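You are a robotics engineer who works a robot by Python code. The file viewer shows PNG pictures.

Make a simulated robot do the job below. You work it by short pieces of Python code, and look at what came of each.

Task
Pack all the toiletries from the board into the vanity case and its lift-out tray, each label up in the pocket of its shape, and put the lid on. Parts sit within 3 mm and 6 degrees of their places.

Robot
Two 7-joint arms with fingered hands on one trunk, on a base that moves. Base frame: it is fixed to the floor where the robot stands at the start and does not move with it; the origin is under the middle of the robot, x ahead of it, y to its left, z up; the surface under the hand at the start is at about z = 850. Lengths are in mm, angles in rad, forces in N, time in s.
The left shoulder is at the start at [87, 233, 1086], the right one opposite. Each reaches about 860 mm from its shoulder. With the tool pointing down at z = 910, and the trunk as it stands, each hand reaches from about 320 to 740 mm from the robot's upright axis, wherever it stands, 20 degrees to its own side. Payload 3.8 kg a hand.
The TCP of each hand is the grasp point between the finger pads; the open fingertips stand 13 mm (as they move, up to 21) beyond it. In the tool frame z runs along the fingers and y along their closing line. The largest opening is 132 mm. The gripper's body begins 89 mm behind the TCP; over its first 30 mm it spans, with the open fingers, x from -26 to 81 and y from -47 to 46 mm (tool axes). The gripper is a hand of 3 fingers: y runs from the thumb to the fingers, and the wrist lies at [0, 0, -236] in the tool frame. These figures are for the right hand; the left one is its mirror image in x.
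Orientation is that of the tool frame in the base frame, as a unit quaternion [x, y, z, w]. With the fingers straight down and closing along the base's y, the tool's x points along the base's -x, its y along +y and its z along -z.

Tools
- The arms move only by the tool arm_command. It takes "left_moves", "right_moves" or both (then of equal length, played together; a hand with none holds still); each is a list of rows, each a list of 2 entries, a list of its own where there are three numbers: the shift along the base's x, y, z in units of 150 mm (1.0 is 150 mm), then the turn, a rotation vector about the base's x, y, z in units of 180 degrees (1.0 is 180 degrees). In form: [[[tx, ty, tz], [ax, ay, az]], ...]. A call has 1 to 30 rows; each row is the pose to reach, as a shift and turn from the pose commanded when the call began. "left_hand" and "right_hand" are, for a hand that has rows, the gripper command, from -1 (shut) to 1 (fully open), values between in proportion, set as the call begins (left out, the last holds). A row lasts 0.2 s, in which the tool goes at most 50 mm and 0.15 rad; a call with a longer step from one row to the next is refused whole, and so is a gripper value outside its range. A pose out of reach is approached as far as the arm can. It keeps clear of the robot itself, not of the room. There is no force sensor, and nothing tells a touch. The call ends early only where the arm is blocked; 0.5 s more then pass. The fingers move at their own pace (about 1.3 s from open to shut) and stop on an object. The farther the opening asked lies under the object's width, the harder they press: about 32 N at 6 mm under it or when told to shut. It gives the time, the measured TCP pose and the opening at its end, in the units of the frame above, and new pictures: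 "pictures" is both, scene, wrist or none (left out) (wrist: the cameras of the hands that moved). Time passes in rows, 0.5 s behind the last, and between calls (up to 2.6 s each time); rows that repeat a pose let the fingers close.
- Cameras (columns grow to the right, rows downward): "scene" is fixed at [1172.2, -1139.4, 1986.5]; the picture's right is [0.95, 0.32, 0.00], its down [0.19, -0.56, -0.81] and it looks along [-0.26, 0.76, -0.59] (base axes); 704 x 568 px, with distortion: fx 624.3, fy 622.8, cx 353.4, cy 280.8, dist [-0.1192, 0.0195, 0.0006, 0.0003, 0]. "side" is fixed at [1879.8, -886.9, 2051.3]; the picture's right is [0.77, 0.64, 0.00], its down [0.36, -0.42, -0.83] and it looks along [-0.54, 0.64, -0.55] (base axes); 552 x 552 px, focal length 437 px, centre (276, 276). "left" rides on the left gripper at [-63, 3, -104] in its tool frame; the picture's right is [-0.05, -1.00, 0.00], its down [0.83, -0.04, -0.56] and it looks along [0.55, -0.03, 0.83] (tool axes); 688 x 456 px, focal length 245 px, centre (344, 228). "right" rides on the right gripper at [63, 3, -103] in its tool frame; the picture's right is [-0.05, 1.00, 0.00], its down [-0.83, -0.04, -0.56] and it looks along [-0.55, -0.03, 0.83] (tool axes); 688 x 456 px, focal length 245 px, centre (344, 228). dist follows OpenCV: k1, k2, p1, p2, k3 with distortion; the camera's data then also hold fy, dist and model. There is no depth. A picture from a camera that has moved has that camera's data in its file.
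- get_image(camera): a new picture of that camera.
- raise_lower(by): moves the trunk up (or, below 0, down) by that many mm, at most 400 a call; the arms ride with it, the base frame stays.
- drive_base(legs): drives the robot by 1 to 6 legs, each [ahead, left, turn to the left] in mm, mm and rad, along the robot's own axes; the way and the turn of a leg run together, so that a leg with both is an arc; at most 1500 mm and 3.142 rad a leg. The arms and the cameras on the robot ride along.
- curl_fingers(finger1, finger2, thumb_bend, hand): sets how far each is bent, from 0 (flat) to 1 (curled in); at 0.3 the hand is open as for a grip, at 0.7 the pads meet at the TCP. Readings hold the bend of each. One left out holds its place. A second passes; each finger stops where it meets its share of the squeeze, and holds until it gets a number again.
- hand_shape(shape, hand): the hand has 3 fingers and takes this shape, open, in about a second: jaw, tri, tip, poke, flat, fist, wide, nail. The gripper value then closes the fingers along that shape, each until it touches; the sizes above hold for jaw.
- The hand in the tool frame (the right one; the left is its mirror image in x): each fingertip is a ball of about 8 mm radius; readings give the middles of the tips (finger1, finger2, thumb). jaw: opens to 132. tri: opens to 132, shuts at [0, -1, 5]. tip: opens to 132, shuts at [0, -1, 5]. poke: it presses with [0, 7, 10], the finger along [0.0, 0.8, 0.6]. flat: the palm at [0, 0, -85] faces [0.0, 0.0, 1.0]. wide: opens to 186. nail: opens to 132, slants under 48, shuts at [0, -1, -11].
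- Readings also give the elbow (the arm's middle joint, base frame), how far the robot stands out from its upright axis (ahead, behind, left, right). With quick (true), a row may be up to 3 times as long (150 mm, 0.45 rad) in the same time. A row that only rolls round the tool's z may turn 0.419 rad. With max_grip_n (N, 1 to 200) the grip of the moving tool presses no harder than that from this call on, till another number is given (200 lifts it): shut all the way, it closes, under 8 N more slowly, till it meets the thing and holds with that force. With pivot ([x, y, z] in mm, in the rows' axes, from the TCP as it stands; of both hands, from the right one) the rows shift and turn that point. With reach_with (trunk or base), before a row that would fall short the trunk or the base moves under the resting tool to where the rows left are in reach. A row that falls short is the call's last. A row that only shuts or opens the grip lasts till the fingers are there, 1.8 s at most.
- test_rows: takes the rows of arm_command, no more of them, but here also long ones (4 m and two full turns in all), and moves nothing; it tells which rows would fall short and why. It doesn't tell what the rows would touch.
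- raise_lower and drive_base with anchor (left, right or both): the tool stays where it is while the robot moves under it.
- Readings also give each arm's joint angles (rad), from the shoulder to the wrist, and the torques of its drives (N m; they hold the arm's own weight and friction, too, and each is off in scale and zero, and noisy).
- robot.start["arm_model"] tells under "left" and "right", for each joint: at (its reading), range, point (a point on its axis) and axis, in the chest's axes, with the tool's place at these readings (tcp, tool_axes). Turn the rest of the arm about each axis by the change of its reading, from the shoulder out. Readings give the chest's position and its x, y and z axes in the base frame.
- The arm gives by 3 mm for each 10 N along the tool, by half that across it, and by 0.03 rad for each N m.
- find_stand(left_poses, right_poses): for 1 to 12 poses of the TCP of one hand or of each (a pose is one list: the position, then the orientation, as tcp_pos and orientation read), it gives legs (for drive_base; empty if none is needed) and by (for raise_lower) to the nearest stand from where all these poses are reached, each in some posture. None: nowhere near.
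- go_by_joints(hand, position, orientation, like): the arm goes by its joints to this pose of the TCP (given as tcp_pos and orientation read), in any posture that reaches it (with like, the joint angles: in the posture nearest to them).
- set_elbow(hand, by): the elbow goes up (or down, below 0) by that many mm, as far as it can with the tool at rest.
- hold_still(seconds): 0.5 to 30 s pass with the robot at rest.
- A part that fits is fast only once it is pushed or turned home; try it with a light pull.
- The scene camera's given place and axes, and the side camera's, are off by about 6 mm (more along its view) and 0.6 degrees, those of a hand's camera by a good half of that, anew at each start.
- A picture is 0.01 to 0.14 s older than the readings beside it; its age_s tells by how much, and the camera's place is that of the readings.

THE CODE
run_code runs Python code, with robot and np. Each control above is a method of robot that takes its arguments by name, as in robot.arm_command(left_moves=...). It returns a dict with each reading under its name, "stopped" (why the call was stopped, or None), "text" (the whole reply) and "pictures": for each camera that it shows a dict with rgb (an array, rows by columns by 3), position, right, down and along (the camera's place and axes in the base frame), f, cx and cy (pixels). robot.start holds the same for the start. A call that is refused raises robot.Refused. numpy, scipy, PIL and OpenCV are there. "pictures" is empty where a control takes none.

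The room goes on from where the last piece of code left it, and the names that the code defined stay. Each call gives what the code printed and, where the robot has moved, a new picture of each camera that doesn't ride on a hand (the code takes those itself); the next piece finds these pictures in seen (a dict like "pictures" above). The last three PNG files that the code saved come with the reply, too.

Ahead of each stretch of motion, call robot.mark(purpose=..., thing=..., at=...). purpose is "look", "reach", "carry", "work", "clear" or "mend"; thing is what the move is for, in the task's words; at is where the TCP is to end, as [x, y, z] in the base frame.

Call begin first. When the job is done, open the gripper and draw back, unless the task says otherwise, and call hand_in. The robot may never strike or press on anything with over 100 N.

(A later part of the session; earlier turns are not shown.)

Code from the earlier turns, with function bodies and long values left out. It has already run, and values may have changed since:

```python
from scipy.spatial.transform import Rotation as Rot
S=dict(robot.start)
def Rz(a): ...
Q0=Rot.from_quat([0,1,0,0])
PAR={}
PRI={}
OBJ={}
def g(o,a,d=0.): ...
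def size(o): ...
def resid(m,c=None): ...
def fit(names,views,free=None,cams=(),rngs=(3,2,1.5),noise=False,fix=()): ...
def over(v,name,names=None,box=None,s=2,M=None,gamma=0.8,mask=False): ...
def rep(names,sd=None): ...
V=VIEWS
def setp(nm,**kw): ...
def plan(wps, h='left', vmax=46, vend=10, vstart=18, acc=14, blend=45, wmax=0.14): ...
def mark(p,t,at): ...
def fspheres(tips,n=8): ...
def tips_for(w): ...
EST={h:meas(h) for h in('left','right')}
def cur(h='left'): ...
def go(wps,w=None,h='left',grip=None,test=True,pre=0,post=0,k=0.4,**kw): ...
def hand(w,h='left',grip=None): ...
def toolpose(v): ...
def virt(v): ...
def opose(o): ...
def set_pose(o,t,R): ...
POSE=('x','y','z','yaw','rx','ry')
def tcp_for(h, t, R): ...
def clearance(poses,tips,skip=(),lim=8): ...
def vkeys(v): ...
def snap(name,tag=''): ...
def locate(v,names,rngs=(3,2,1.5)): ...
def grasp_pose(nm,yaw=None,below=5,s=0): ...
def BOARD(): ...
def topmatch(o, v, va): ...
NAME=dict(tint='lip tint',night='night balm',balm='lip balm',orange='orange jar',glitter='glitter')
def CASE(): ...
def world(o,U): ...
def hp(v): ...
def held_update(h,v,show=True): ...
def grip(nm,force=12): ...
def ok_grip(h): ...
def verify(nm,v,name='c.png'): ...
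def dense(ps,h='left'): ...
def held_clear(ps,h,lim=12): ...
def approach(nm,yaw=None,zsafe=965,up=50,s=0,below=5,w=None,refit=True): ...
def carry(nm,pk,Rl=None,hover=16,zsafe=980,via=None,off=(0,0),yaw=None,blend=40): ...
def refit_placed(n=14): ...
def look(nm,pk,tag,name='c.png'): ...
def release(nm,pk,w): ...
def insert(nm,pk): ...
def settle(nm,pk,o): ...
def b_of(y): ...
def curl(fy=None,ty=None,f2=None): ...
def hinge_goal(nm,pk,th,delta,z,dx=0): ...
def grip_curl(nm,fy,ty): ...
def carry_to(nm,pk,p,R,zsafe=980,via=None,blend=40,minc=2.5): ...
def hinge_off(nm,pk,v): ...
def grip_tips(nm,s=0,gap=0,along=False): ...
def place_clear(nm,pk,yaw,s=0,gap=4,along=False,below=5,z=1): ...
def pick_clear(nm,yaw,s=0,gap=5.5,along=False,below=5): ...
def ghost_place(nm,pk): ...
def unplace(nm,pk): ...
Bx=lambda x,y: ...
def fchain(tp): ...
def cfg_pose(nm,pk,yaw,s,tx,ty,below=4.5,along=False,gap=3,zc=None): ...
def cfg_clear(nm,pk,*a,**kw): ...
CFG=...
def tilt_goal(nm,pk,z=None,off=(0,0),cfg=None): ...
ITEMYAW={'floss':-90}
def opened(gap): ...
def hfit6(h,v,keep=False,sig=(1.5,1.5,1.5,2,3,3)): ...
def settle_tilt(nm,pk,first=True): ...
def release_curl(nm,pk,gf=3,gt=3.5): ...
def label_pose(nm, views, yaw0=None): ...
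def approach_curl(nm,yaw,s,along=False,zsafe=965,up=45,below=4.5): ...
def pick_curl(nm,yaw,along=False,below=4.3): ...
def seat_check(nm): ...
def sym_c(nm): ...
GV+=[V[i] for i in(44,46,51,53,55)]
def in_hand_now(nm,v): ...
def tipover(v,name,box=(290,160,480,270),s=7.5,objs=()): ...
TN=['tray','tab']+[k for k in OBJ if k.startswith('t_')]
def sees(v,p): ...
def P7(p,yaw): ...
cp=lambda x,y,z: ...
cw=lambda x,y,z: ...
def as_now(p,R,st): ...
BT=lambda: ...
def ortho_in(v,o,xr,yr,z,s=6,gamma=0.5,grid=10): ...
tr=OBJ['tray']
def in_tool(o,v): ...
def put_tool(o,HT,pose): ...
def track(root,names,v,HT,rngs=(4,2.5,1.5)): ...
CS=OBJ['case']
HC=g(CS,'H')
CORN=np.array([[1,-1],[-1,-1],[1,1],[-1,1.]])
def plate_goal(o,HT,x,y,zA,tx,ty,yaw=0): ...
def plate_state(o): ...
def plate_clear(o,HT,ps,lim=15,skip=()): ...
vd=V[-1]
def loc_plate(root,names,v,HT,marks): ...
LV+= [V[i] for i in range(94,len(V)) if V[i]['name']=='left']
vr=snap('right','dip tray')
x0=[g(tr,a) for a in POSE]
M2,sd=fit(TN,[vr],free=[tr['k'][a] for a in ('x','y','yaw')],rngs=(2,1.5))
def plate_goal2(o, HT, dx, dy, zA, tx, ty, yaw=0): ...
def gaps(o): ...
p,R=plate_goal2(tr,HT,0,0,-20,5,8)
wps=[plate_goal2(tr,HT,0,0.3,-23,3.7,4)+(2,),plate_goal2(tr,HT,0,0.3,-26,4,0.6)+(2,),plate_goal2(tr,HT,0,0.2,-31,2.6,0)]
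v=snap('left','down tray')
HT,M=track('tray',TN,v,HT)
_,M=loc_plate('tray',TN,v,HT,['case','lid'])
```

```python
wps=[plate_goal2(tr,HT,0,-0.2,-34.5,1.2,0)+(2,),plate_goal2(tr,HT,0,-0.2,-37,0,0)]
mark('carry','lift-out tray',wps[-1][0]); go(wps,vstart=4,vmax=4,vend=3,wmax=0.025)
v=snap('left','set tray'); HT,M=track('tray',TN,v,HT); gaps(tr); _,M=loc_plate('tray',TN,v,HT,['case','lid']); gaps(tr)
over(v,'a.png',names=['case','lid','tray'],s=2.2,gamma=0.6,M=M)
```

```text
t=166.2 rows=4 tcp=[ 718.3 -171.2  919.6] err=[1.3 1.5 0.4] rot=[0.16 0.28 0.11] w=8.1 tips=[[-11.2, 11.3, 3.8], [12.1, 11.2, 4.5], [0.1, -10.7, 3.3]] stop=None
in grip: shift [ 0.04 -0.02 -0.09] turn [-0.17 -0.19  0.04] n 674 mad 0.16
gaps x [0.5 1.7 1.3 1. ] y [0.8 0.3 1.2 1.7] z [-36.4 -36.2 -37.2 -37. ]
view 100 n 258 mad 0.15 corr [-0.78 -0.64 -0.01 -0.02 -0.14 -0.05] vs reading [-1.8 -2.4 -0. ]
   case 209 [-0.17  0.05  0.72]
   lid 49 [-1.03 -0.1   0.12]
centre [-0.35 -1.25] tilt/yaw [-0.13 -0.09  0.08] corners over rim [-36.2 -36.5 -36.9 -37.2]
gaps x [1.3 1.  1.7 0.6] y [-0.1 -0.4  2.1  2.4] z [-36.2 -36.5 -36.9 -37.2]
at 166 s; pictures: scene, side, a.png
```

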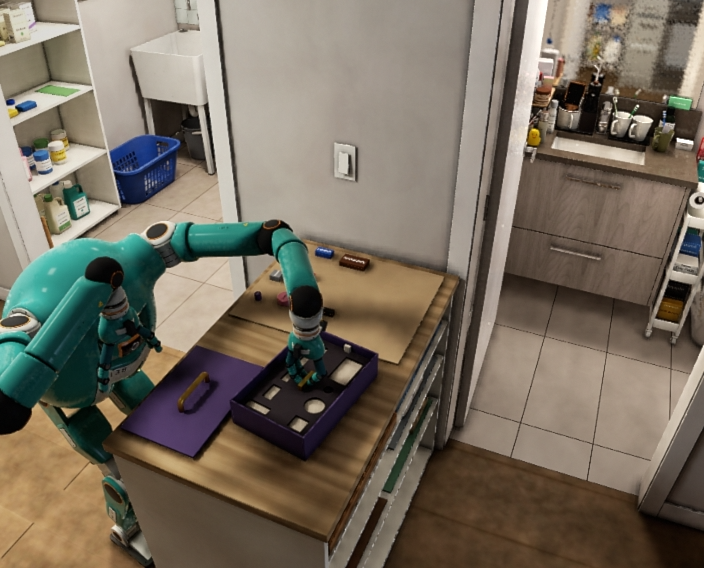

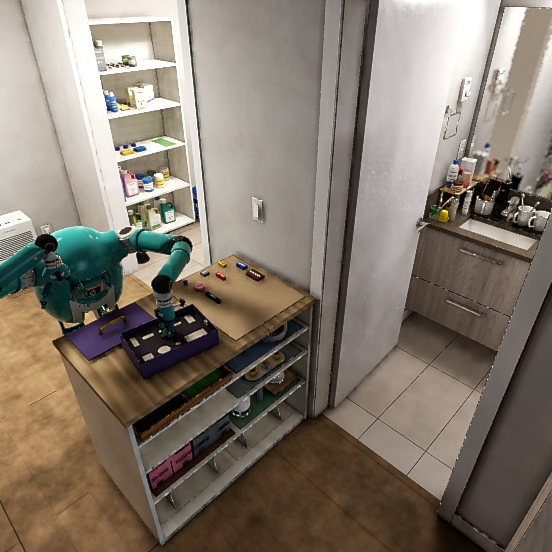

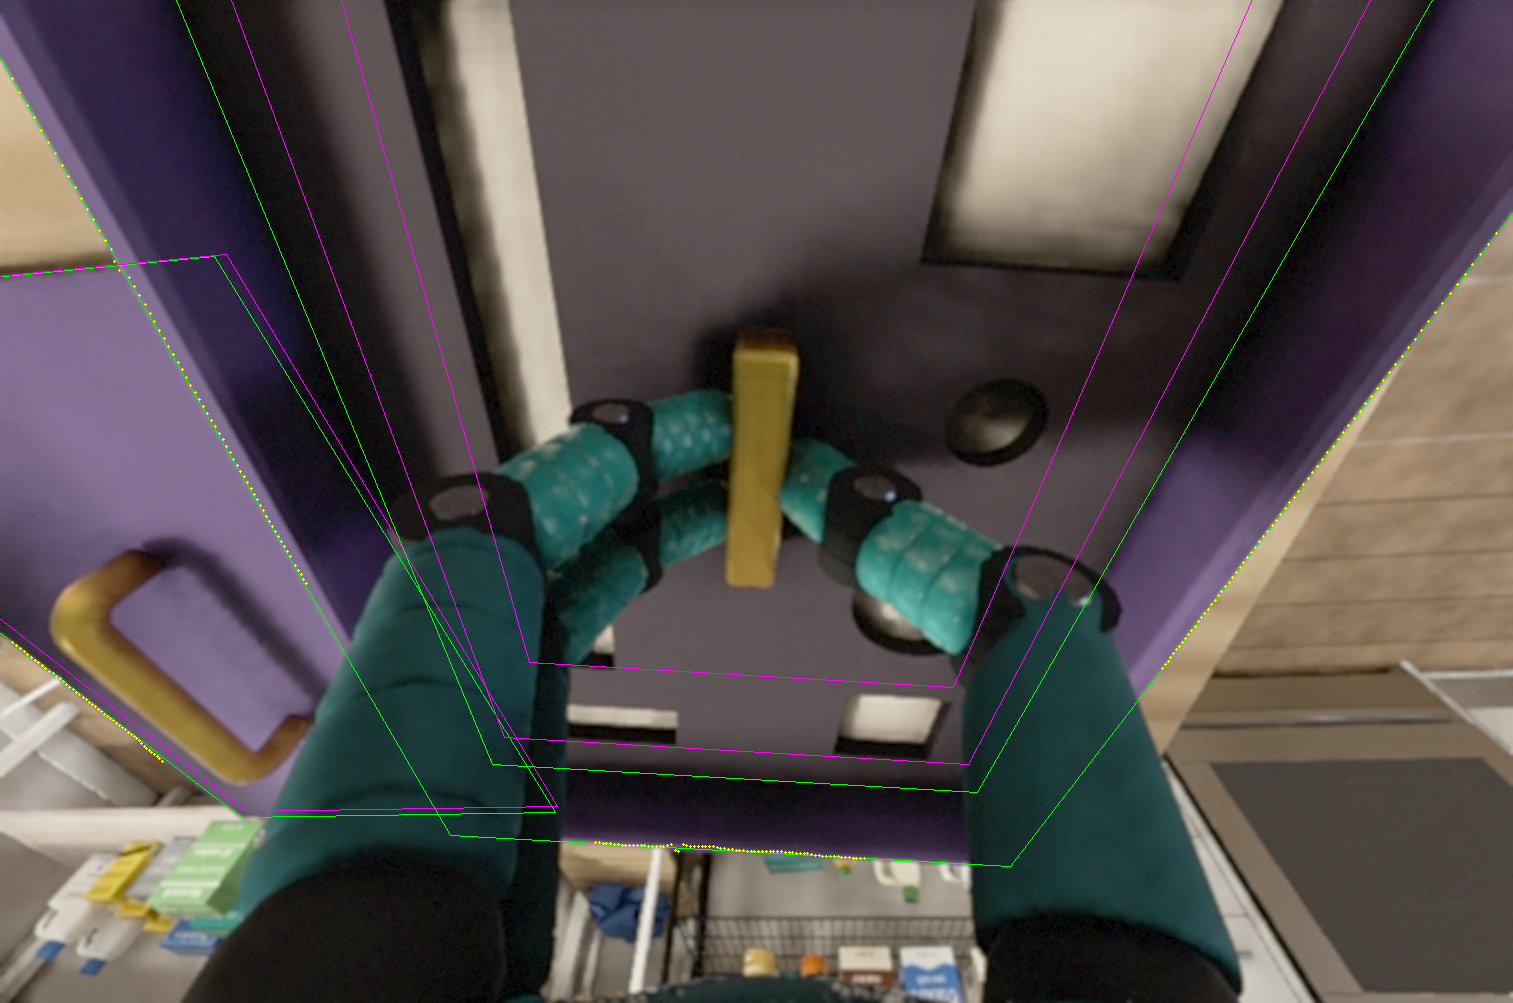

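```python
mark('clear','lift-out tray',cur()[0]); hand(40)
v=snap('left','rel tray'); CV=[v]
for k in OBJ:
    if k.startswith(('c_','p_')): OBJ[k]['t1']=min(OBJ[k]['t1'],98)
M=locate(v,['case','lid'],rngs=(2.5,2,1.5))
M,sd=fit(TN,[v],free=[tr['k'][a] for a in POSE],rngs=(3,2,1.5)); plate_state(tr); gaps(tr)
over(v,'a.png',names=TN+['case'],s=2.2,gamma=0.6,M=M)
```

```text
t=167.7 tcp=[718.3, -171.2, 919.8] w=45.0 tips=[[-11.2, 28.7, 5.4], [12.2, 28.7, 5.2], [-0.6, -34.4, 3.9]] bend=[0.58, 0.58, 0.55] stop=None
view 101 n 219 mad 0.17 corr [-0.7  -0.57 -0.22 -0.04 -0.1   0.  ] vs reading [-1.9 -2.5 -0.2]
centre [-0.49 -1.16] tilt/yaw [-0.15 -0.05  0.1 ] corners over rim [-36.2 -36.4 -37.  -37.2]
gaps x [1.4 0.9 1.9 0.4] y [-0.  -0.3  2.   2.3] z [-36.2 -36.4 -37.  -37.2]
at 168 s; pictures: scene, side, a.png
```

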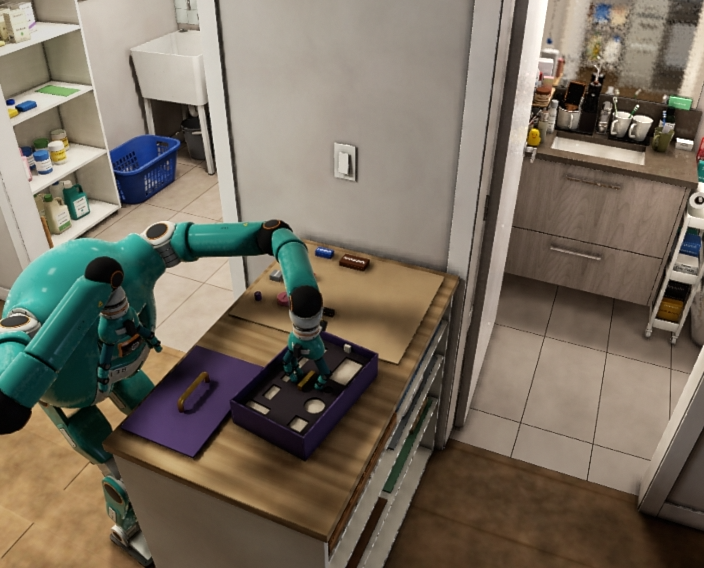

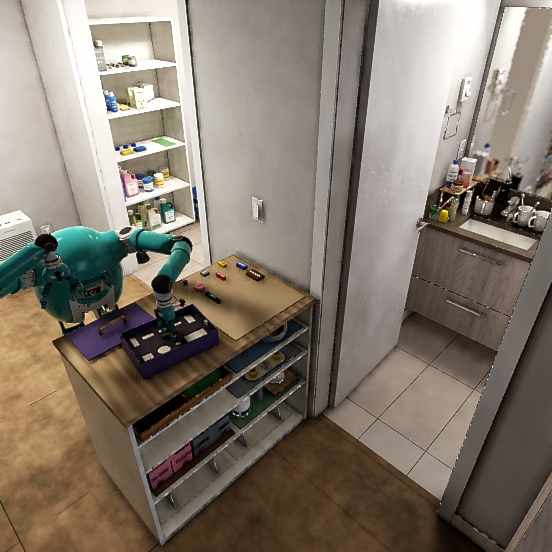

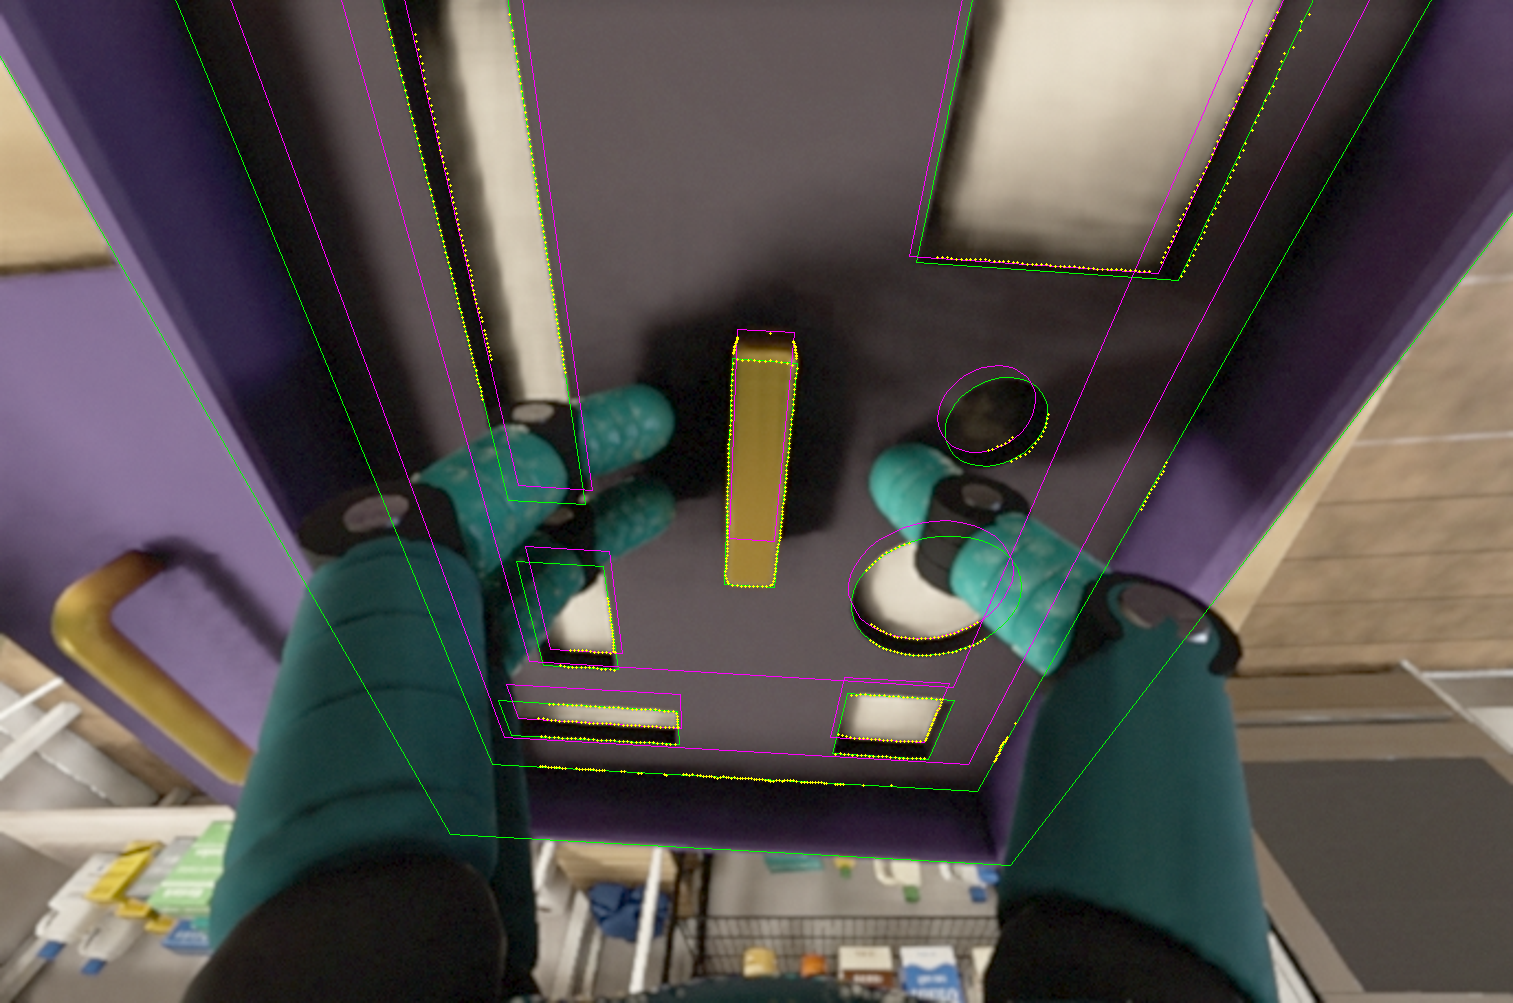

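```python
tc,Rc=opose(CS); set_pose(tr,tc+Rc.apply([-0.3,-0.7,42]),Rc*Rz(0.05)); M=locate(v,CASE()+['tab'])
TI=['liner','pins','shadows','lenses','tint','brows','rouge','glitter']
for nm in TI:
    pk=OBJ['t_'+nm]
    if pk['kind']=='box' and nm in('liner','pins','shadows'):
        # give the pocket the item's own axes: L along its long side
        L,W=g(pk,'W'),g(pk,'L'); setp(pk['name'],L=L,W=W); PAR[pk['name']+'.yaw']=90.; pk['k']['yaw']=pk['name']+'.yaw'
    print(nm,'pocket',round(g(pk,'L'),1),round(g(pk,'W'),1),'item',round(g(OBJ[nm],'L'),1),round(g(OBJ[nm],'W'),1),round(g(OBJ[nm],'H'),1))
def pc(nm,yaw,along,gap=4):
    o=OBJ[nm]; pk='t_'+nm; tips,c=grip_tips(nm,0,gap,along); tp,Rp=opose(OBJ[pk]); R=Rp*Rz(yaw)*Q0
    p=tp+[0,0,g(OBJ[pk],'H')+8.7+4.6]-R.apply([0,c,0]); d=clearance([(p+[0,0,dz],R) for dz in(0,10,20,35)],tips,skip=['tray','p_'+nm],lim=99); k=sorted(d,key=d.get)[:2]; return [(x,d[x]) for x in k]
for nm in TI: ghost_place(nm,'t_'+nm)
for nm in TI:
    opts=[(0,False),(180,False),(90,True),(-90,True)] if OBJ[nm]['kind']=='box' else [(y,False) for y in(-45,0,45,90,135)]
    print(nm,[(y,pc(nm,y,a)) for y,a in opts])
for nm in TI: unplace(nm,'t_'+nm)
print(NAME)
```

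```text
view 101 n 785 mad 0.14 corr [-0.4  -0.2  -0.09  0.11 -0.09 -0.05] vs reading [-1.6 -2.1 -0. ]
liner pocket 100.2 20.3 item 97.4 17.1 18.7
pins pocket 46.4 25.0 item 42.6 20.6 17.8
shadows pocket 88.6 52.3 item 84.6 49.0 17.6
lenses pocket 59.5 30.8 item 56.9 28.1 20.2
tint pocket 64.2 21.7 item 61.6 19.0 21.0
brows pocket 37.3 37.5 item 34.5 35.8 18.6
rouge pocket 49.1 49.1 item 46.3 46.3 19.5
glitter pocket 23.0 23.0 item 20.2 20.2 22.2
liner [(0, [('w1', -0.3), ('tab', 6.4)]), (180, [('w1', -0.3), ('tab', 6.3)]), (90, [('p_lenses', 3.1), ('p_pins', 4.1)]), (-90, [('p_lenses', 3.0), ('p_pins', 4.2)])]
pins [(0, [('w1', -1.5), ('p_tint', 25.4)]), (180, [('w1', -1.4), ('tab', 19.1)]), (90, [('p_tint', -1.1), ('p_liner', 0.8)]), (-90, [('p_tint', -0.9), ('p_liner', 1.0)])]
shadows [(0, [('w0', -8.9), ('p_lenses', 28.3)]), (180, [('w0', -8.9), ('p_lenses', 30.9)]), (90, [('w2', -1.6), ('p_glitter', 4.9)]), (-90, [('w2', -1.6), ('p_glitter', 1.9)])]
lenses [(0, [('w2', -8.2), ('p_liner', -0.8)]), (180, [('w2', -8.2), ('p_liner', -0.5)]), (90, [('w1', -11.0), ('w2', 18.1)]), (-90, [('w1', -11.0), ('w2', 18.0)])]
tint [(0, [('w3', -11.3), ('p_pins', -0.9)]), (180, [('w3', -11.3), ('p_pins', -0.7)]), (90, [('w1', -10.7), ('w3', 11.3)]), (-90, [('w1', -10.7), ('w3', 11.3)])]
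brows [(0, [('w3', -9.8), ('p_rouge', 0.6)]), (180, [('w3', -9.8), ('p_rouge', -1.0)]), (90, [('w0', -4.9), ('w3', 19.2)]), (-90, [('w0', -4.9), ('w3', 19.3)])]
rouge [(-45, [('w0', -3.3), ('p_glitter', 10.7)]), (0, [('p_brows', 0.3), ('p_glitter', 3.5)]), (45, [('tab', 3.0), ('w0', 3.1)]), (90, [('w0', -9.3), ('tab', 2.1)]), (135, [('w0', 3.1), ('p_brows', 4.4)])]
glitter [(-45, [('p_shadows', 2.1), ('w0', 3.8)]), (0, [('p_rouge', -2.0), ('p_shadows', 2.5)]), (45, [('p_shadows', 2.1), ('w0', 8.6)]), (90, [('w0', -1.4), ('tab', 8.9)]), (135, [('p_rouge', 2.0), ('p_shadows', 6.3)])]
{'tint': 'lip tint', 'night': 'night balm', 'balm': 'lip balm', 'orange': 'ear plugs', 'glitter': 'glitter'}
at 168 s; pictures: none, as the robot has not moved
```

```python
for y in (5,15,25,35,45,55,65,74,90):
    sp_=fspheres([[-12,y,5],[12,y,5],[0,-y,4]]); f=sp_[(sp_[:,1]>-20)&(np.abs(sp_[:,0]-12)<3)]
    out=[]
    for hh in (5,10,16,20,25,35):
        dz=np.maximum((5-hh)-f[:,2],0); m=dz<f[:,3]; out.append(round(float((f[m,1]+np.sqrt(f[m,3]**2-dz[m]**2)).max()-(y-8)),1))
    print('tip y',y,'outer extent beyond the contact face, up to height 5,10,16,20,25,35:',out)
```

```text
tip y 5 outer extent beyond the contact face, up to height 5,10,16,20,25,35: [33.1, 36.0, 39.3, 41.5, 44.1, 49.8]
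tip y 15 outer extent beyond the contact face, up to height 5,10,16,20,25,35: [26.7, 30.5, 33.8, 35.9, 38.6, 43.9]
tip y 25 outer extent beyond the contact face, up to height 5,10,16,20,25,35: [23.6, 28.1, 31.2, 33.1, 35.5, 40.3]
tip y 35 outer extent beyond the contact face, up to height 5,10,16,20,25,35: [21.1, 24.5, 27.2, 28.8, 30.5, 33.9]
tip y 45 outer extent beyond the contact face, up to height 5,10,16,20,25,35: [20.0, 22.8, 25.8, 26.3, 27.0, 28.4]
tip y 55 outer extent beyond the contact face, up to height 5,10,16,20,25,35: [18.5, 20.5, 22.7, 23.0, 23.0, 23.0]
tip y 65 outer extent beyond the contact face, up to height 5,10,16,20,25,35: [16.8, 17.5, 18.3, 18.6, 18.6, 18.6]
tip y 74 outer extent beyond the contact face, up to height 5,10,16,20,25,35: [16.0, 16.0, 16.0, 16.0, 16.0, 16.0]
tip y 90 outer extent beyond the contact face, up to height 5,10,16,20,25,35: [16.0, 16.0, 16.0, 16.0, 16.0, 16.0]
at 168 s; pictures: none, as the robot has not moved
```

```python
def drop_of(o,Rl):
    # how far the lowest point of the bottom lies under its centre; Rl = the thing's turn in the pocket frame
    n=Rl.inv().apply([0,0,1.]); s=size(o)
    return float(np.hypot(n[0],n[1])*s[0]) if o['kind']=='cyl' else float(abs(n[0])*s[0]+abs(n[1])*s[1])
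def cfg_pose(nm,pk,yaw,s,tx,ty,below=4.5,along=False,gap=3,zc=None):
    o=OBJ[nm]; tips,c=grip_tips(nm,s,gap,along); tp,Rp=opose(OBJ[pk]); T=Rot.from_rotvec(np.radians([tx,ty,0])); R=Rp*T*Rz(yaw)*Q0
    hb=max(g(o,'H')-below,10.5); drop=drop_of(o,T); z=max(2.5,1+drop) if zc is None else zc
    lean=T.apply([0,0,1.])[:2]*max(0,g(OBJ[pk],'H')-z)/2
    p=tp+Rp.apply([-lean[0],-lean[1],z])-R.apply([0,c,hb+4.6]); lo=(R.apply(np.array(tips))+p)[:,2].min()-8-(tp[2]+g(OBJ[pk],'H'))
    if lo<0.7: p=p+[0,0,0.7-lo]; z+=0.7-lo
    return p,R,tips,z,drop
def cfg_clear(nm,pk,*a,**kw):
    p,R,tips,z,drop=cfg_pose(nm,pk,*a,**kw); d=clearance([(p+[0,0,dz],R) for dz in(0,8,16,30)],tips,skip=['tray'],lim=99); k=sorted(d,key=d.get)[:2]
    return [(x,d[x]) for x in k],'edges',round(float(z-drop),1),round(float(z+drop),1),'tips',round(float(tips[0][1])),round(float(tips[2][1]))
def tilt_goal(nm,pk,z=None,off=(0,0),cfg=None):
    yaw,s,tx,ty=cfg or CFG[nm]; h=OBJ['h_'+nm]; tp,Rp=opose(OBJ[pk]); T=Rot.from_rotvec(np.radians([tx,ty,0]))
    Rl=T*(Rz(yaw+g(h,'yaw')) if h['kind']=='cyl' else Rz(yaw+ITEMYAW.get(nm,0))); Rg=Rp*Rl
    drop=drop_of(h,Rl); seat=z is None
    if seat: z=1+drop
    for it in range(2):
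        lean=T.apply([0,0,1.])[:2]*(max(0,g(OBJ[pk],'H')-z)/2 if seat else 0)
        p,R=tcp_for(h,tp+Rp.apply([off[0]-lean[0],off[1]-lean[1],z]),Rg)
        if not seat: break
        lo=(R.apply(np.array(S['left_fingertips']))+p)[:,2].min()-8-(tp[2]+g(OBJ[pk],'H'))
        if lo<0.6: p=p+[0,0,0.6-lo]; z+=0.6-lo
    return p,R,z,drop
scan={'tint':[(0,s,-a,0,False) for s in(-10,-15,-20) for a in(0,6,10,14)],
 'lenses':[(0,s,a,0,False) for s in(8,14,20) for a in(0,5,8,12)],
 'shadows':[(-90,s,0,-a,True) for s in(0,6,12) for a in(0,2)],
 'rouge':[(y,0,0,0,False) for y in(0,15,30,45)],
 'brows':[(90,s,0,-a,False) for s in(-8,-14,-20) for a in(0,3,6)],
 'pins':[(0,s,-a,0,False) for s in(0,8,12) for a in(0,-5,5)],
 'liner':[(0,s,a,0,False) for s in(0,6,10) for a in(0,5)],
 'glitter':[(y,0,0,0,False) for y in(30,45,60,75,90,105,120)]}
for nm,L in scan.items():
    print(nm)
    for yaw,s,tx,ty,al in L: print('  ',(yaw,s,tx,ty),cfg_clear(nm,'t_'+nm,yaw,s,tx,ty,along=al,gap=2.5))
    ghost_place(nm,'t_'+nm)
for nm in scan: unplace(nm,'t_'+nm)
```

```text
tint
   (0, -10, 0, 0) ([('w3', -6.2), ('wl1', 17.0)], 'edges', 2.5, 2.5, 'tips', 10, -30)
   (0, -10, -6, 0) ([('w3', -2.1), ('wl1', 19.4)], 'edges', 1.5, 3.5, 'tips', 10, -30)
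   (0, -10, -10, 0) ([('w3', 1.1), ('wl1', 21.5)], 'edges', 1.5, 4.8, 'tips', 10, -30)
   (0, -10, -14, 0) ([('w3', 4.5), ('w1', 22.8)], 'edges', 2.4, 7.0, 'tips', 10, -30)
   (0, -15, 0, 0) ([('w3', -4.9), ('wl1', 17.0)], 'edges', 2.5, 2.5, 'tips', 5, -35)
   (0, -15, -6, 0) ([('w3', -0.9), ('wl1', 19.4)], 'edges', 1.5, 3.5, 'tips', 5, -35)
   (0, -15, -10, 0) ([('w3', 2.2), ('wl1', 21.5)], 'edges', 1.5, 4.8, 'tips', 5, -35)
   (0, -15, -14, 0) ([('w3', 5.5), ('w1', 22.7)], 'edges', 2.4, 7.0, 'tips', 5, -35)
   (0, -20, 0, 0) ([('w3', -4.3), ('wl1', 17.0)], 'edges', 2.5, 2.5, 'tips', 0, -40)
   (0, -20, -6, 0) ([('w3', -0.2), ('wl1', 19.4)], 'edges', 1.5, 3.5, 'tips', 0, -40)
   (0, -20, -10, 0) ([('w3', 2.8), ('wl1', 21.5)], 'edges', 1.5, 4.8, 'tips', 0, -40)
   (0, -20, -14, 0) ([('w3', 5.9), ('w1', 22.5)], 'edges', 2.4, 7.0, 'tips', 0, -40)
lenses
   (0, 8, 0, 0) ([('w2', -4.4), ('wl0', 16.0)], 'edges', 2.5, 2.5, 'tips', 33, -17)
   (0, 8, 5, 0) ([('w2', -0.5), ('wl0', 18.4)], 'edges', 1.3, 3.7, 'tips', 33, -17)
   (0, 8, 8, 0) ([('w2', 1.9), ('wl0', 20.2)], 'edges', 1.0, 4.9, 'tips', 33, -17)
   (0, 8, 12, 0) ([('w2', 5.6), ('w1', 23.6)], 'edges', 1.7, 7.6, 'tips', 33, -17)
   (0, 14, 0, 0) ([('w2', -3.2), ('wl0', 16.0)], 'edges', 2.5, 2.5, 'tips', 39, -11)
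   (0, 14, 5, 0) ([('w2', 0.7), ('wl0', 18.4)], 'edges', 1.3, 3.7, 'tips', 39, -11)
   (0, 14, 8, 0) ([('w2', 3.0), ('wl0', 20.2)], 'edges', 1.0, 4.9, 'tips', 39, -11)
   (0, 14, 12, 0) ([('w2', 6.5), ('w1', 23.7)], 'edges', 1.7, 7.6, 'tips', 39, -11)
   (0, 20, 0, 0) ([('w2', -2.2), ('wl0', 16.0)], 'edges', 2.5, 2.5, 'tips', 45, -5)
   (0, 20, 5, 0) ([('w2', 1.5), ('wl0', 18.4)], 'edges', 1.3, 3.7, 'tips', 45, -5)
   (0, 20, 8, 0) ([('w2', 3.9), ('wl0', 20.2)], 'edges', 1.0, 4.9, 'tips', 45, -5)
   (0, 20, 12, 0) ([('w2', 7.2), ('w1', 23.7)], 'edges', 1.7, 7.6, 'tips', 45, -5)
shadows
   (-90, 0, 0, 0) ([('w2', -0.7), ('wkey', 6.4)], 'edges', 2.8, 2.8, 'tips', 53, -53)
   (-90, 0, 0, -2) ([('w2', 1.2), ('wkey', 7.0)], 'edges', 2.1, 5.1, 'tips', 53, -53)
   (-90, 6, 0, 0) ([('w2', 1.9), ('wkey', 6.8)], 'edges', 2.8, 2.8, 'tips', 59, -47)
   (-90, 6, 0, -2) ([('w2', 3.6), ('wkey', 7.5)], 'edges', 2.1, 5.1, 'tips', 59, -47)
   (-90, 12, 0, 0) ([('w2', 4.5), ('wkey', 7.4)], 'edges', 2.8, 2.8, 'tips', 65, -41)
   (-90, 12, 0, -2) ([('w2', 5.8), ('wkey', 8.0)], 'edges', 2.1, 5.1, 'tips', 65, -41)
rouge
   (0, 0, 0, 0) ([('w0', 23.7), ('tab', 28.4)], 'edges', 2.5, 2.5, 'tips', 32, -32)
   (15, 0, 0, 0) ([('tab', 18.7), ('w0', 24.0)], 'edges', 2.5, 2.5, 'tips', 32, -32)
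   (30, 0, 0, 0) ([('tab', 10.4), ('w0', 13.3)], 'edges', 2.5, 2.5, 'tips', 32, -32)
   (45, 0, 0, 0) ([('w0', 4.4), ('tab', 4.5)], 'edges', 2.5, 2.5, 'tips', 32, -32)
brows
   (90, -8, 0, 0) ([('w0', -2.3), ('w3', 19.1)], 'edges', 2.5, 2.5, 'tips', 20, -36)
   (90, -8, 0, -3) ([('w0', 0.1), ('w3', 19.0)], 'edges', 2.5, 4.3, 'tips', 20, -36)
   (90, -8, 0, -6) ([('w0', 3.3), ('w3', 19.0)], 'edges', 3.1, 6.7, 'tips', 20, -36)
   (90, -14, 0, 0) ([('w0', -1.5), ('w3', 19.0)], 'edges', 2.5, 2.5, 'tips', 14, -42)
   (90, -14, 0, -3) ([('w0', 1.0), ('w3', 19.0)], 'edges', 2.5, 4.3, 'tips', 14, -42)
   (90, -14, 0, -6) ([('w0', 4.1), ('w3', 18.8)], 'edges', 3.1, 6.7, 'tips', 14, -42)
   (90, -20, 0, 0) ([('w0', -0.2), ('w3', 18.9)], 'edges', 2.5, 2.5, 'tips', 8, -48)
   (90, -20, 0, -3) ([('w0', 2.3), ('w3', 18.7)], 'edges', 2.5, 4.3, 'tips', 8, -48)
   (90, -20, 0, -6) ([('w0', 5.1), ('w3', 18.7)], 'edges', 3.1, 6.7, 'tips', 8, -48)
pins
   (0, 0, 0, 0) ([('w1', -0.0), ('p_tint', 25.4)], 'edges', 2.6, 2.6, 'tips', 21, -21)
   (0, 0, 5, 0) ([('w1', 3.9), ('p_tint', 25.7)], 'edges', 2.6, 4.4, 'tips', 21, -21)
   (0, 0, -5, 0) ([('w1', -2.9), ('p_tint', 25.3)], 'edges', 3.6, 5.4, 'tips', 21, -21)
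   (0, 8, 0, 0) ([('w1', 2.2), ('p_tint', 25.5)], 'edges', 2.6, 2.6, 'tips', 29, -13)
   (0, 8, 5, 0) ([('w1', 6.2), ('p_tint', 25.7)], 'edges', 2.6, 4.4, 'tips', 29, -13)
   (0, 8, -5, 0) ([('w1', -0.7), ('p_tint', 25.4)], 'edges', 3.6, 5.4, 'tips', 29, -13)
   (0, 12, 0, 0) ([('w1', 3.6), ('p_tint', 25.5)], 'edges', 2.6, 2.6, 'tips', 33, -9)
   (0, 12, 5, 0) ([('w1', 7.3), ('p_tint', 25.7)], 'edges', 2.6, 4.4, 'tips', 33, -9)
   (0, 12, -5, 0) ([('w1', 0.7), ('p_tint', 25.4)], 'edges', 3.6, 5.4, 'tips', 33, -9)
liner
   (0, 0, 0, 0) ([('w1', 1.3), ('tab', 8.0)], 'edges', 2.5, 2.5, 'tips', 19, -19)
   (0, 0, 5, 0) ([('tab', 4.3), ('w1', 4.9)], 'edges', 1.8, 3.2, 'tips', 19, -19)
   (0, 6, 0, 0) ([('w1', 2.5), ('tab', 6.3)], 'edges', 2.5, 2.5, 'tips', 25, -13)
   (0, 6, 5, 0) ([('tab', 2.8), ('w1', 6.2)], 'edges', 1.8, 3.2, 'tips', 25, -13)
   (0, 10, 0, 0) ([('w1', 3.9), ('tab', 5.1)], 'edges', 2.5, 2.5, 'tips', 29, -9)
   (0, 10, 5, 0) ([('tab', 1.5), ('w1', 7.6)], 'edges', 1.8, 3.2, 'tips', 29, -9)
glitter
   (30, 0, 0, 0) ([('p_shadows', 4.7), ('p_rouge', 7.1)], 'edges', 2.5, 2.5, 'tips', 18, -18)
   (45, 0, 0, 0) ([('p_shadows', 5.6), ('w0', 11.2)], 'edges', 2.5, 2.5, 'tips', 18, -18)
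   (60, 0, 0, 0) ([('w0', 5.9), ('p_shadows', 7.8)], 'edges', 2.5, 2.5, 'tips', 18, -18)
   (75, 0, 0, 0) ([('w0', 2.7), ('tab', 10.3)], 'edges', 2.5, 2.5, 'tips', 18, -18)
   (90, 0, 0, 0) ([('w0', 1.6), ('tab', 12.2)], 'edges', 2.5, 2.5, 'tips', 18, -18)
   (105, 0, 0, 0) ([('w0', 2.7), ('tab', 10.3)], 'edges', 2.5, 2.5, 'tips', 18, -18)
   (120, 0, 0, 0) ([('w0', 5.9), ('p_rouge', 8.5)], 'edges', 2.5, 2.5, 'tips', 18, -18)
at 168 s; pictures: none, as the robot has not moved
```

```python
CFG.update(shadows=(-90,11,0,-1),tint=(0,-14,-11,0),lenses=(0,14,8,0),rouge=(10,0,0,0),brows=(90,-18,0,-4),pins=(0,0,5,0),liner=(0,0,3,0),glitter=(45,0,0,0))
ITEMYAW.update(shadows=-90,tint=0,lenses=0,brows=-90,pins=0,liner=0)
ALONG=dict(shadows=True,brows=True)
for nm in TI: OBJ[nm]['white']=OBJ[nm].get('white')
def safe_locate(v,names):
    try: return locate(v,names)
    except ValueError: return []
def reach(nm,yaw,up=45,below=4.5,zsafe=968,gap=6):
    al=ALONG.get(nm,False); tips,c=grip_tips(nm,CFG[nm][1],gap,al); w=min(132,2*(max(tips[0][1],-tips[2][1])-8))
    p,R=grasp_pose(nm,yaw,below,-c); hv=p+[0,0,up]; p0,R0=cur()
    wps=([((p0[0],p0[1],zsafe),R0,25)] if p0[2]<zsafe-12 else [])+[((hv[0],hv[1],max(zsafe,hv[2]+15)),R,45),(hv,R)]
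    cl=clearance(dense(plan(wps))[1:],tips_for(w),lim=8,skip=['tray']); print('w',round(w),'clear',cl); assert min(list(cl.values())+[9])>2
    mark('reach',NAME.get(nm,nm),hv); go(wps,w=w,grip=10)
    v=snap('left','hover '+nm); safe_locate(v,BOARD()); GV.append(v); o=OBJ[nm]
    ks=[k for a,k in o['k'].items() if k not in('zb','byaw')]; M,sd=fit([nm],GV,free=ks,rngs=(3,2,1.5)); rep([nm]); M=locate(v,BOARD())
    over(v,'c.png',names=BOARD(),s=2.1,M=M,gamma=0.7)
reach('shadows',86.1)
```

```text
w 119 clear {}
t=171.8 rows=18 tcp=[647.6 411.5 919.1] err=[ 1.1  1.7 -0.2] rot=[-0.08  0.08 -0.07] w=118.2 tips=[[-11.7, 67.4, 4.8], [11.5, 67.5, 5.1], [0.4, -68.3, 3.6]] stop=None
view 102 n 486 mad 0.33 corr [0.24 1.59 0.11 0.01 0.18 0.09] vs reading [-2.1 -0.4  0.9]
shadows   x=635.5 y=410.6 z=856.6 yaw=-3.9 L=84.7 W=49.1 H=17.6
view 102 n 487 mad 0.34 corr [0.24 1.62 0.08 0.01 0.19 0.1 ] vs reading [-2.1 -0.4  0.9]
at 172 s; pictures: scene, side, c.png
```

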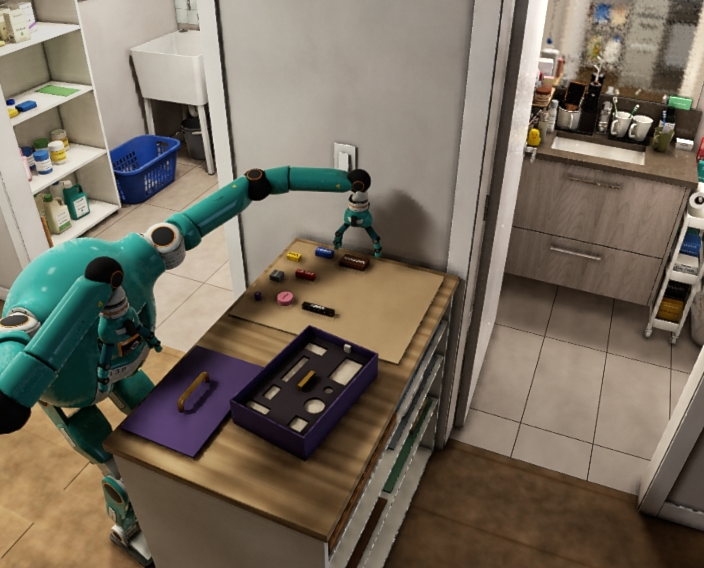

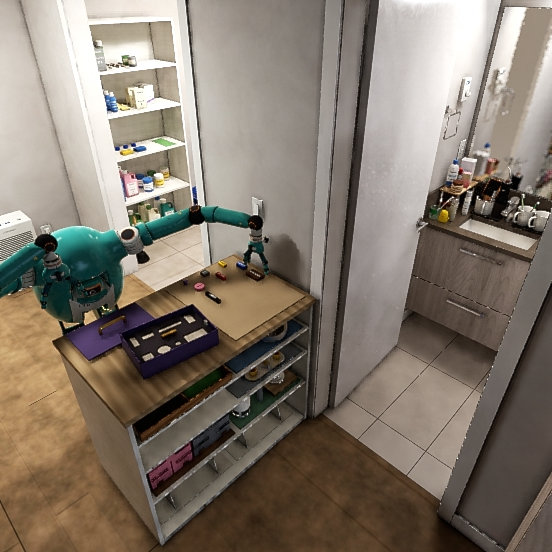

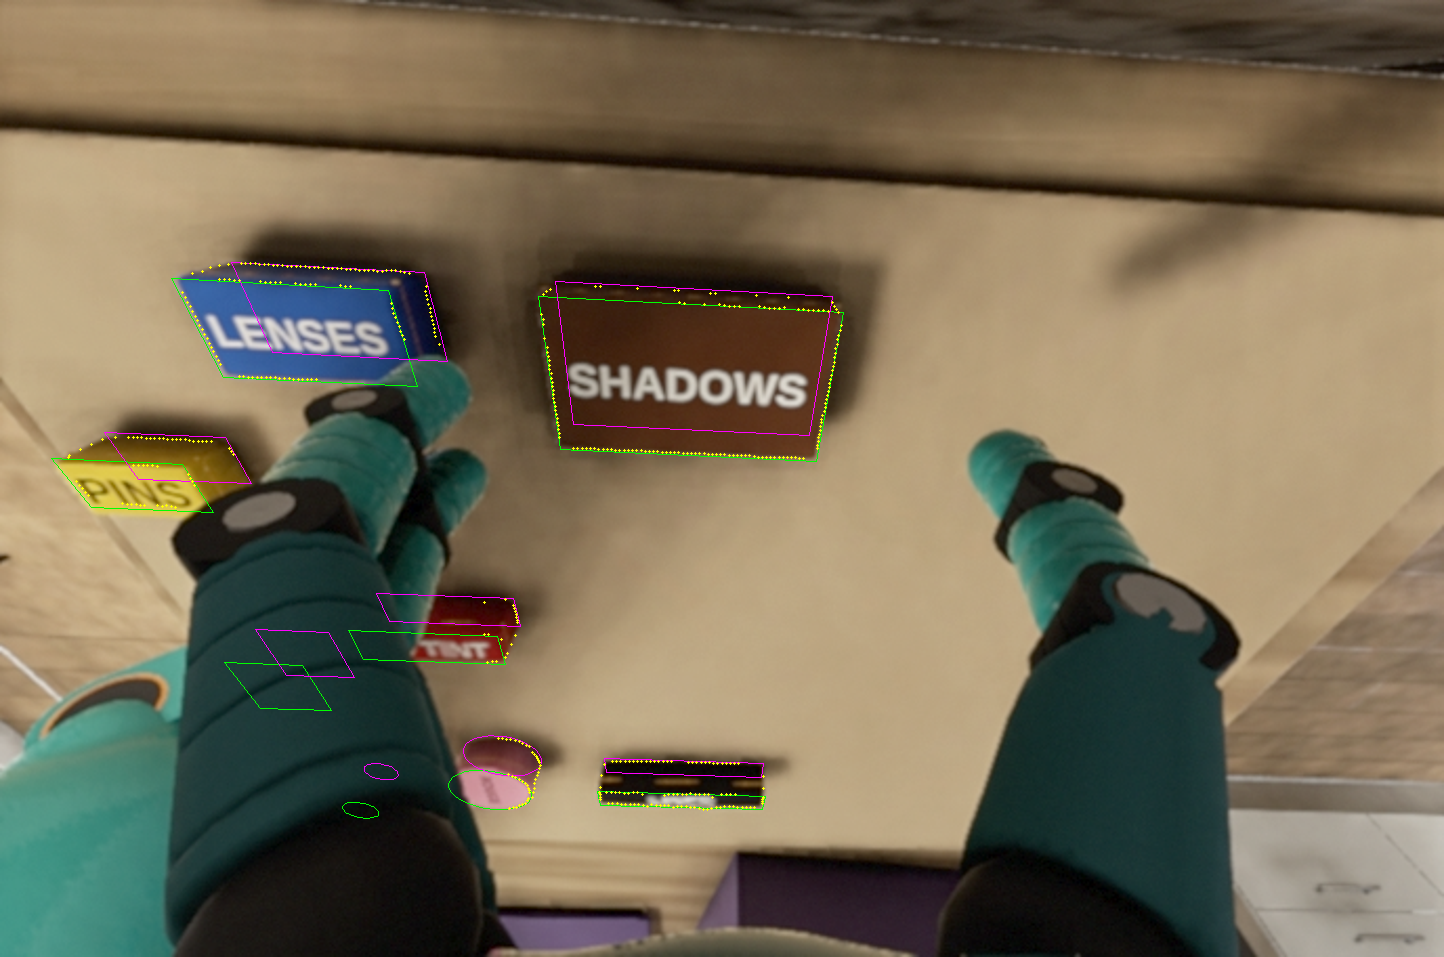

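```python
def pick(nm,yaw,below=4.4,sym=False):
    al=ALONG.get(nm,False); t0,c=grip_tips(nm,CFG[nm][1],0,al); p,R=grasp_pose(nm,yaw,below,-c)
    va=V[-1]; o=OBJ[nm]; cl=clearance(plan([(p,R)])[1:],S['left_fingertips'],lim=8); print('clear',cl); assert min(list(cl.values())+[9])>2.5
    mark('reach',NAME.get(nm,nm),p); go([(p,R)],vmax=28,vend=7)
    v=snap('left','pre '+nm); M=locate(v,BOARD()); M=[m for m in M if m['o'] is o]; tm=topmatch(o,v,va)
    d=EST['left'][0]-v['tcp']; print('match',round(tm,2),'in hand',in_hand_now(nm,v).round(1))
    over(v,'a.png',names=[nm],box=(170,60,520,320),s=3,M=M,gamma=0.7)
    assert np.abs(d).max()<4.5 and sum(len(m['U']) for m in M)>25 and tm>0.85,'not where expected'
    if sym: return grip(nm,10)
    y=toolpose(v)[1].inv().apply(opose(o)[0]-toolpose(v)[0])[1]-c
    return grip_curl(nm,t0[0][1]+y-9,-(t0[2][1]+y)-9)
h=pick('shadows',86.1)
```

```text
clear {'shadows': 5.8}
t=172.8 rows=4 tcp=[647.7 410.9 874. ] err=[ 1.2  1.  -0.4] rot=[-0.09 -0.24 -0.07] w=118.2 tips=[[-11.7, 67.4, 4.8], [11.5, 67.5, 5.1], [0.4, -68.3, 3.6]] stop=None
view 103 n 293 mad 0.19 corr [-1.18  0.38 -0.96 -0.01  0.16 -0.04] vs reading [-0.8 -2.   0.5]
match 1.02 in hand [  0.9  11.6 -17.8]
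t=174.1 tcp=[647.8, 410.9, 874.5] w=87.2 tips=[[-12.0, 57.6, 5.5], [11.8, 57.4, 6.0], [0.6, -43.3, 7.4]] bend=[0.39, 0.4, 0.4] stop=None
moved by closing [ 0.66 -5.04  0.94] ncc 0.993 in hand [  1.61   6.5  -17.82 -89.02   0.18  -0.05]
at 174 s; pictures: scene, side, a.png, b.png
```

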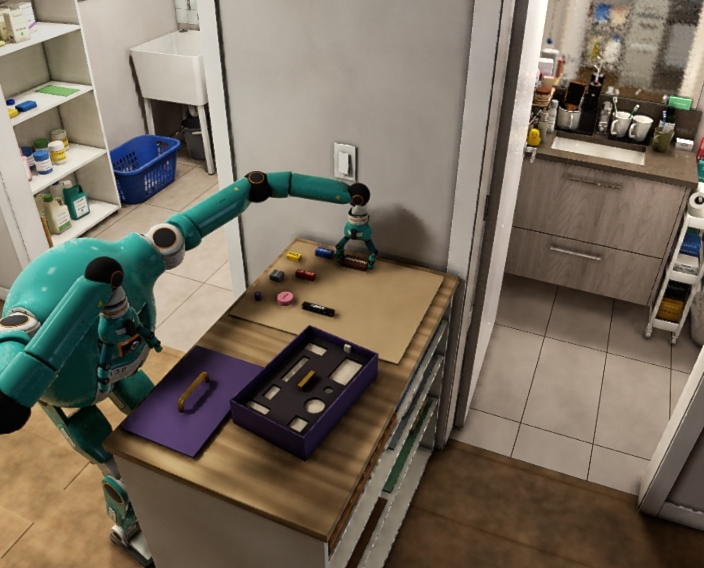

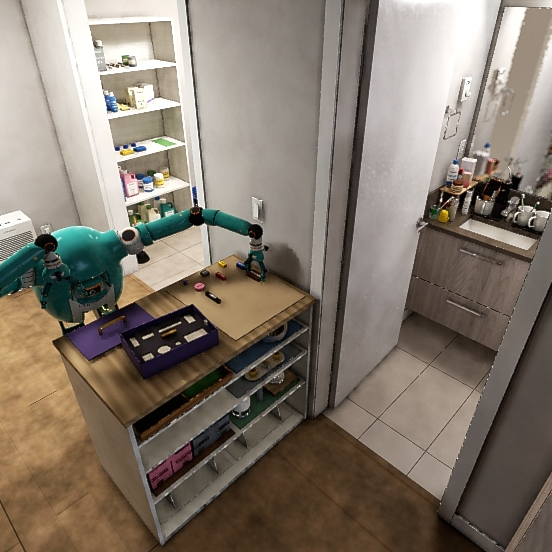

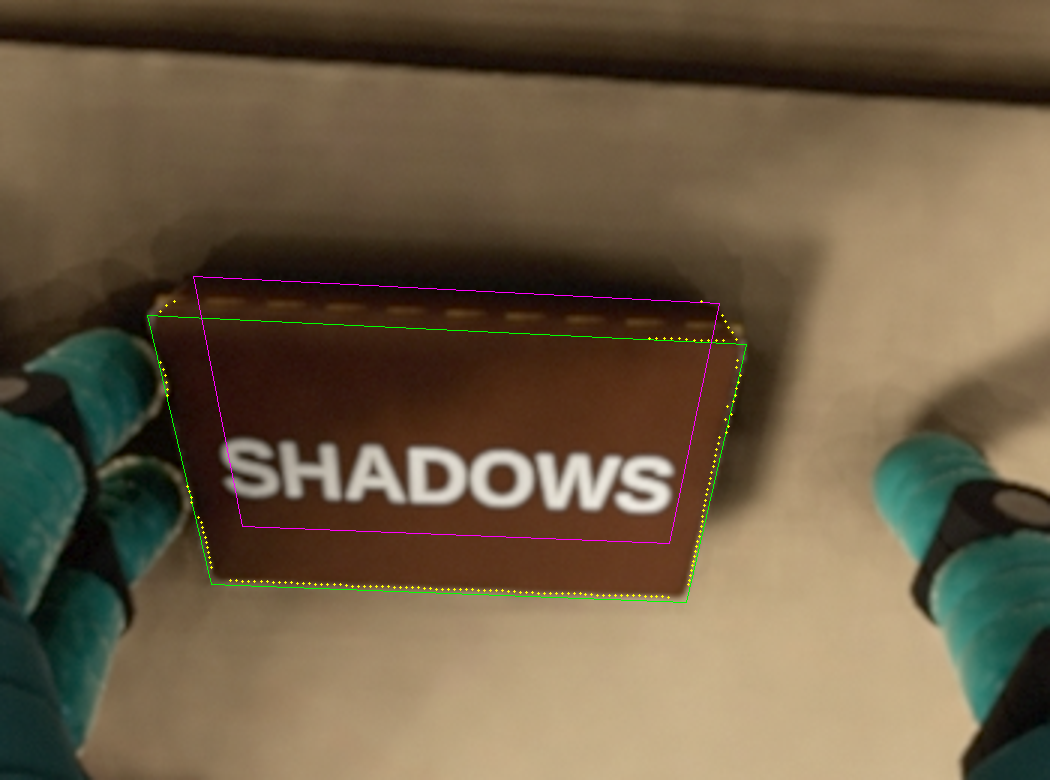

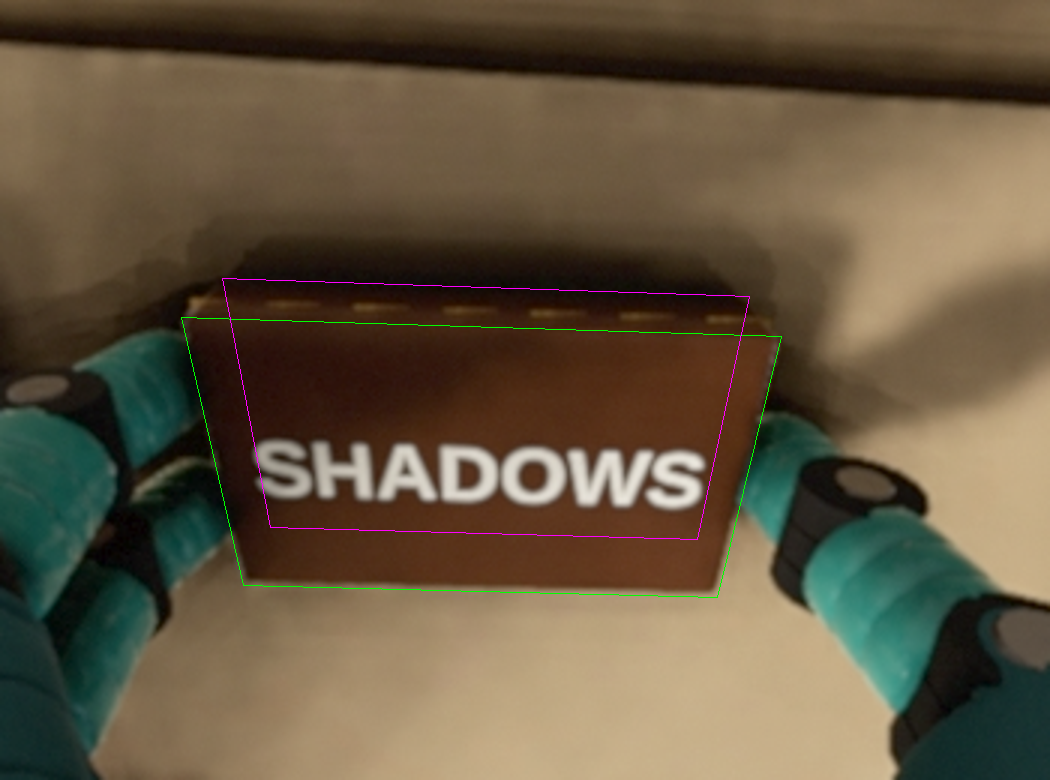

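```python
r=robot.get_image(camera='left'); print({k:r.get(k) for k in('t','left_fingertips','left_bend','left_grip_width')})
if r.get('left_fingertips'): S.update({k:x for k,x in r.items() if k!='pictures'})
v=snap('left','grip2 shadows'); held_update(h,v); x,im=hfit6(h,v); print(x.round(2),np.round([g(h,a) for a in POSE],2))
over(virt(v),'b.png',names=[h['name']],box=(170,60,520,320),s=3,gamma=0.7)
```

```text
{'t': None, 'left_fingertips': None, 'left_bend': None, 'left_grip_width': None}
slip [0. 0. 0.] ncc 1.0 edge mad 0.21 144
[  1.68   6.36 -17.75 -89.52   0.76  -1.21] [  1.61   6.5  -17.82 -89.02   0.18  -0.05]
at 174 s; pictures: b.png
```

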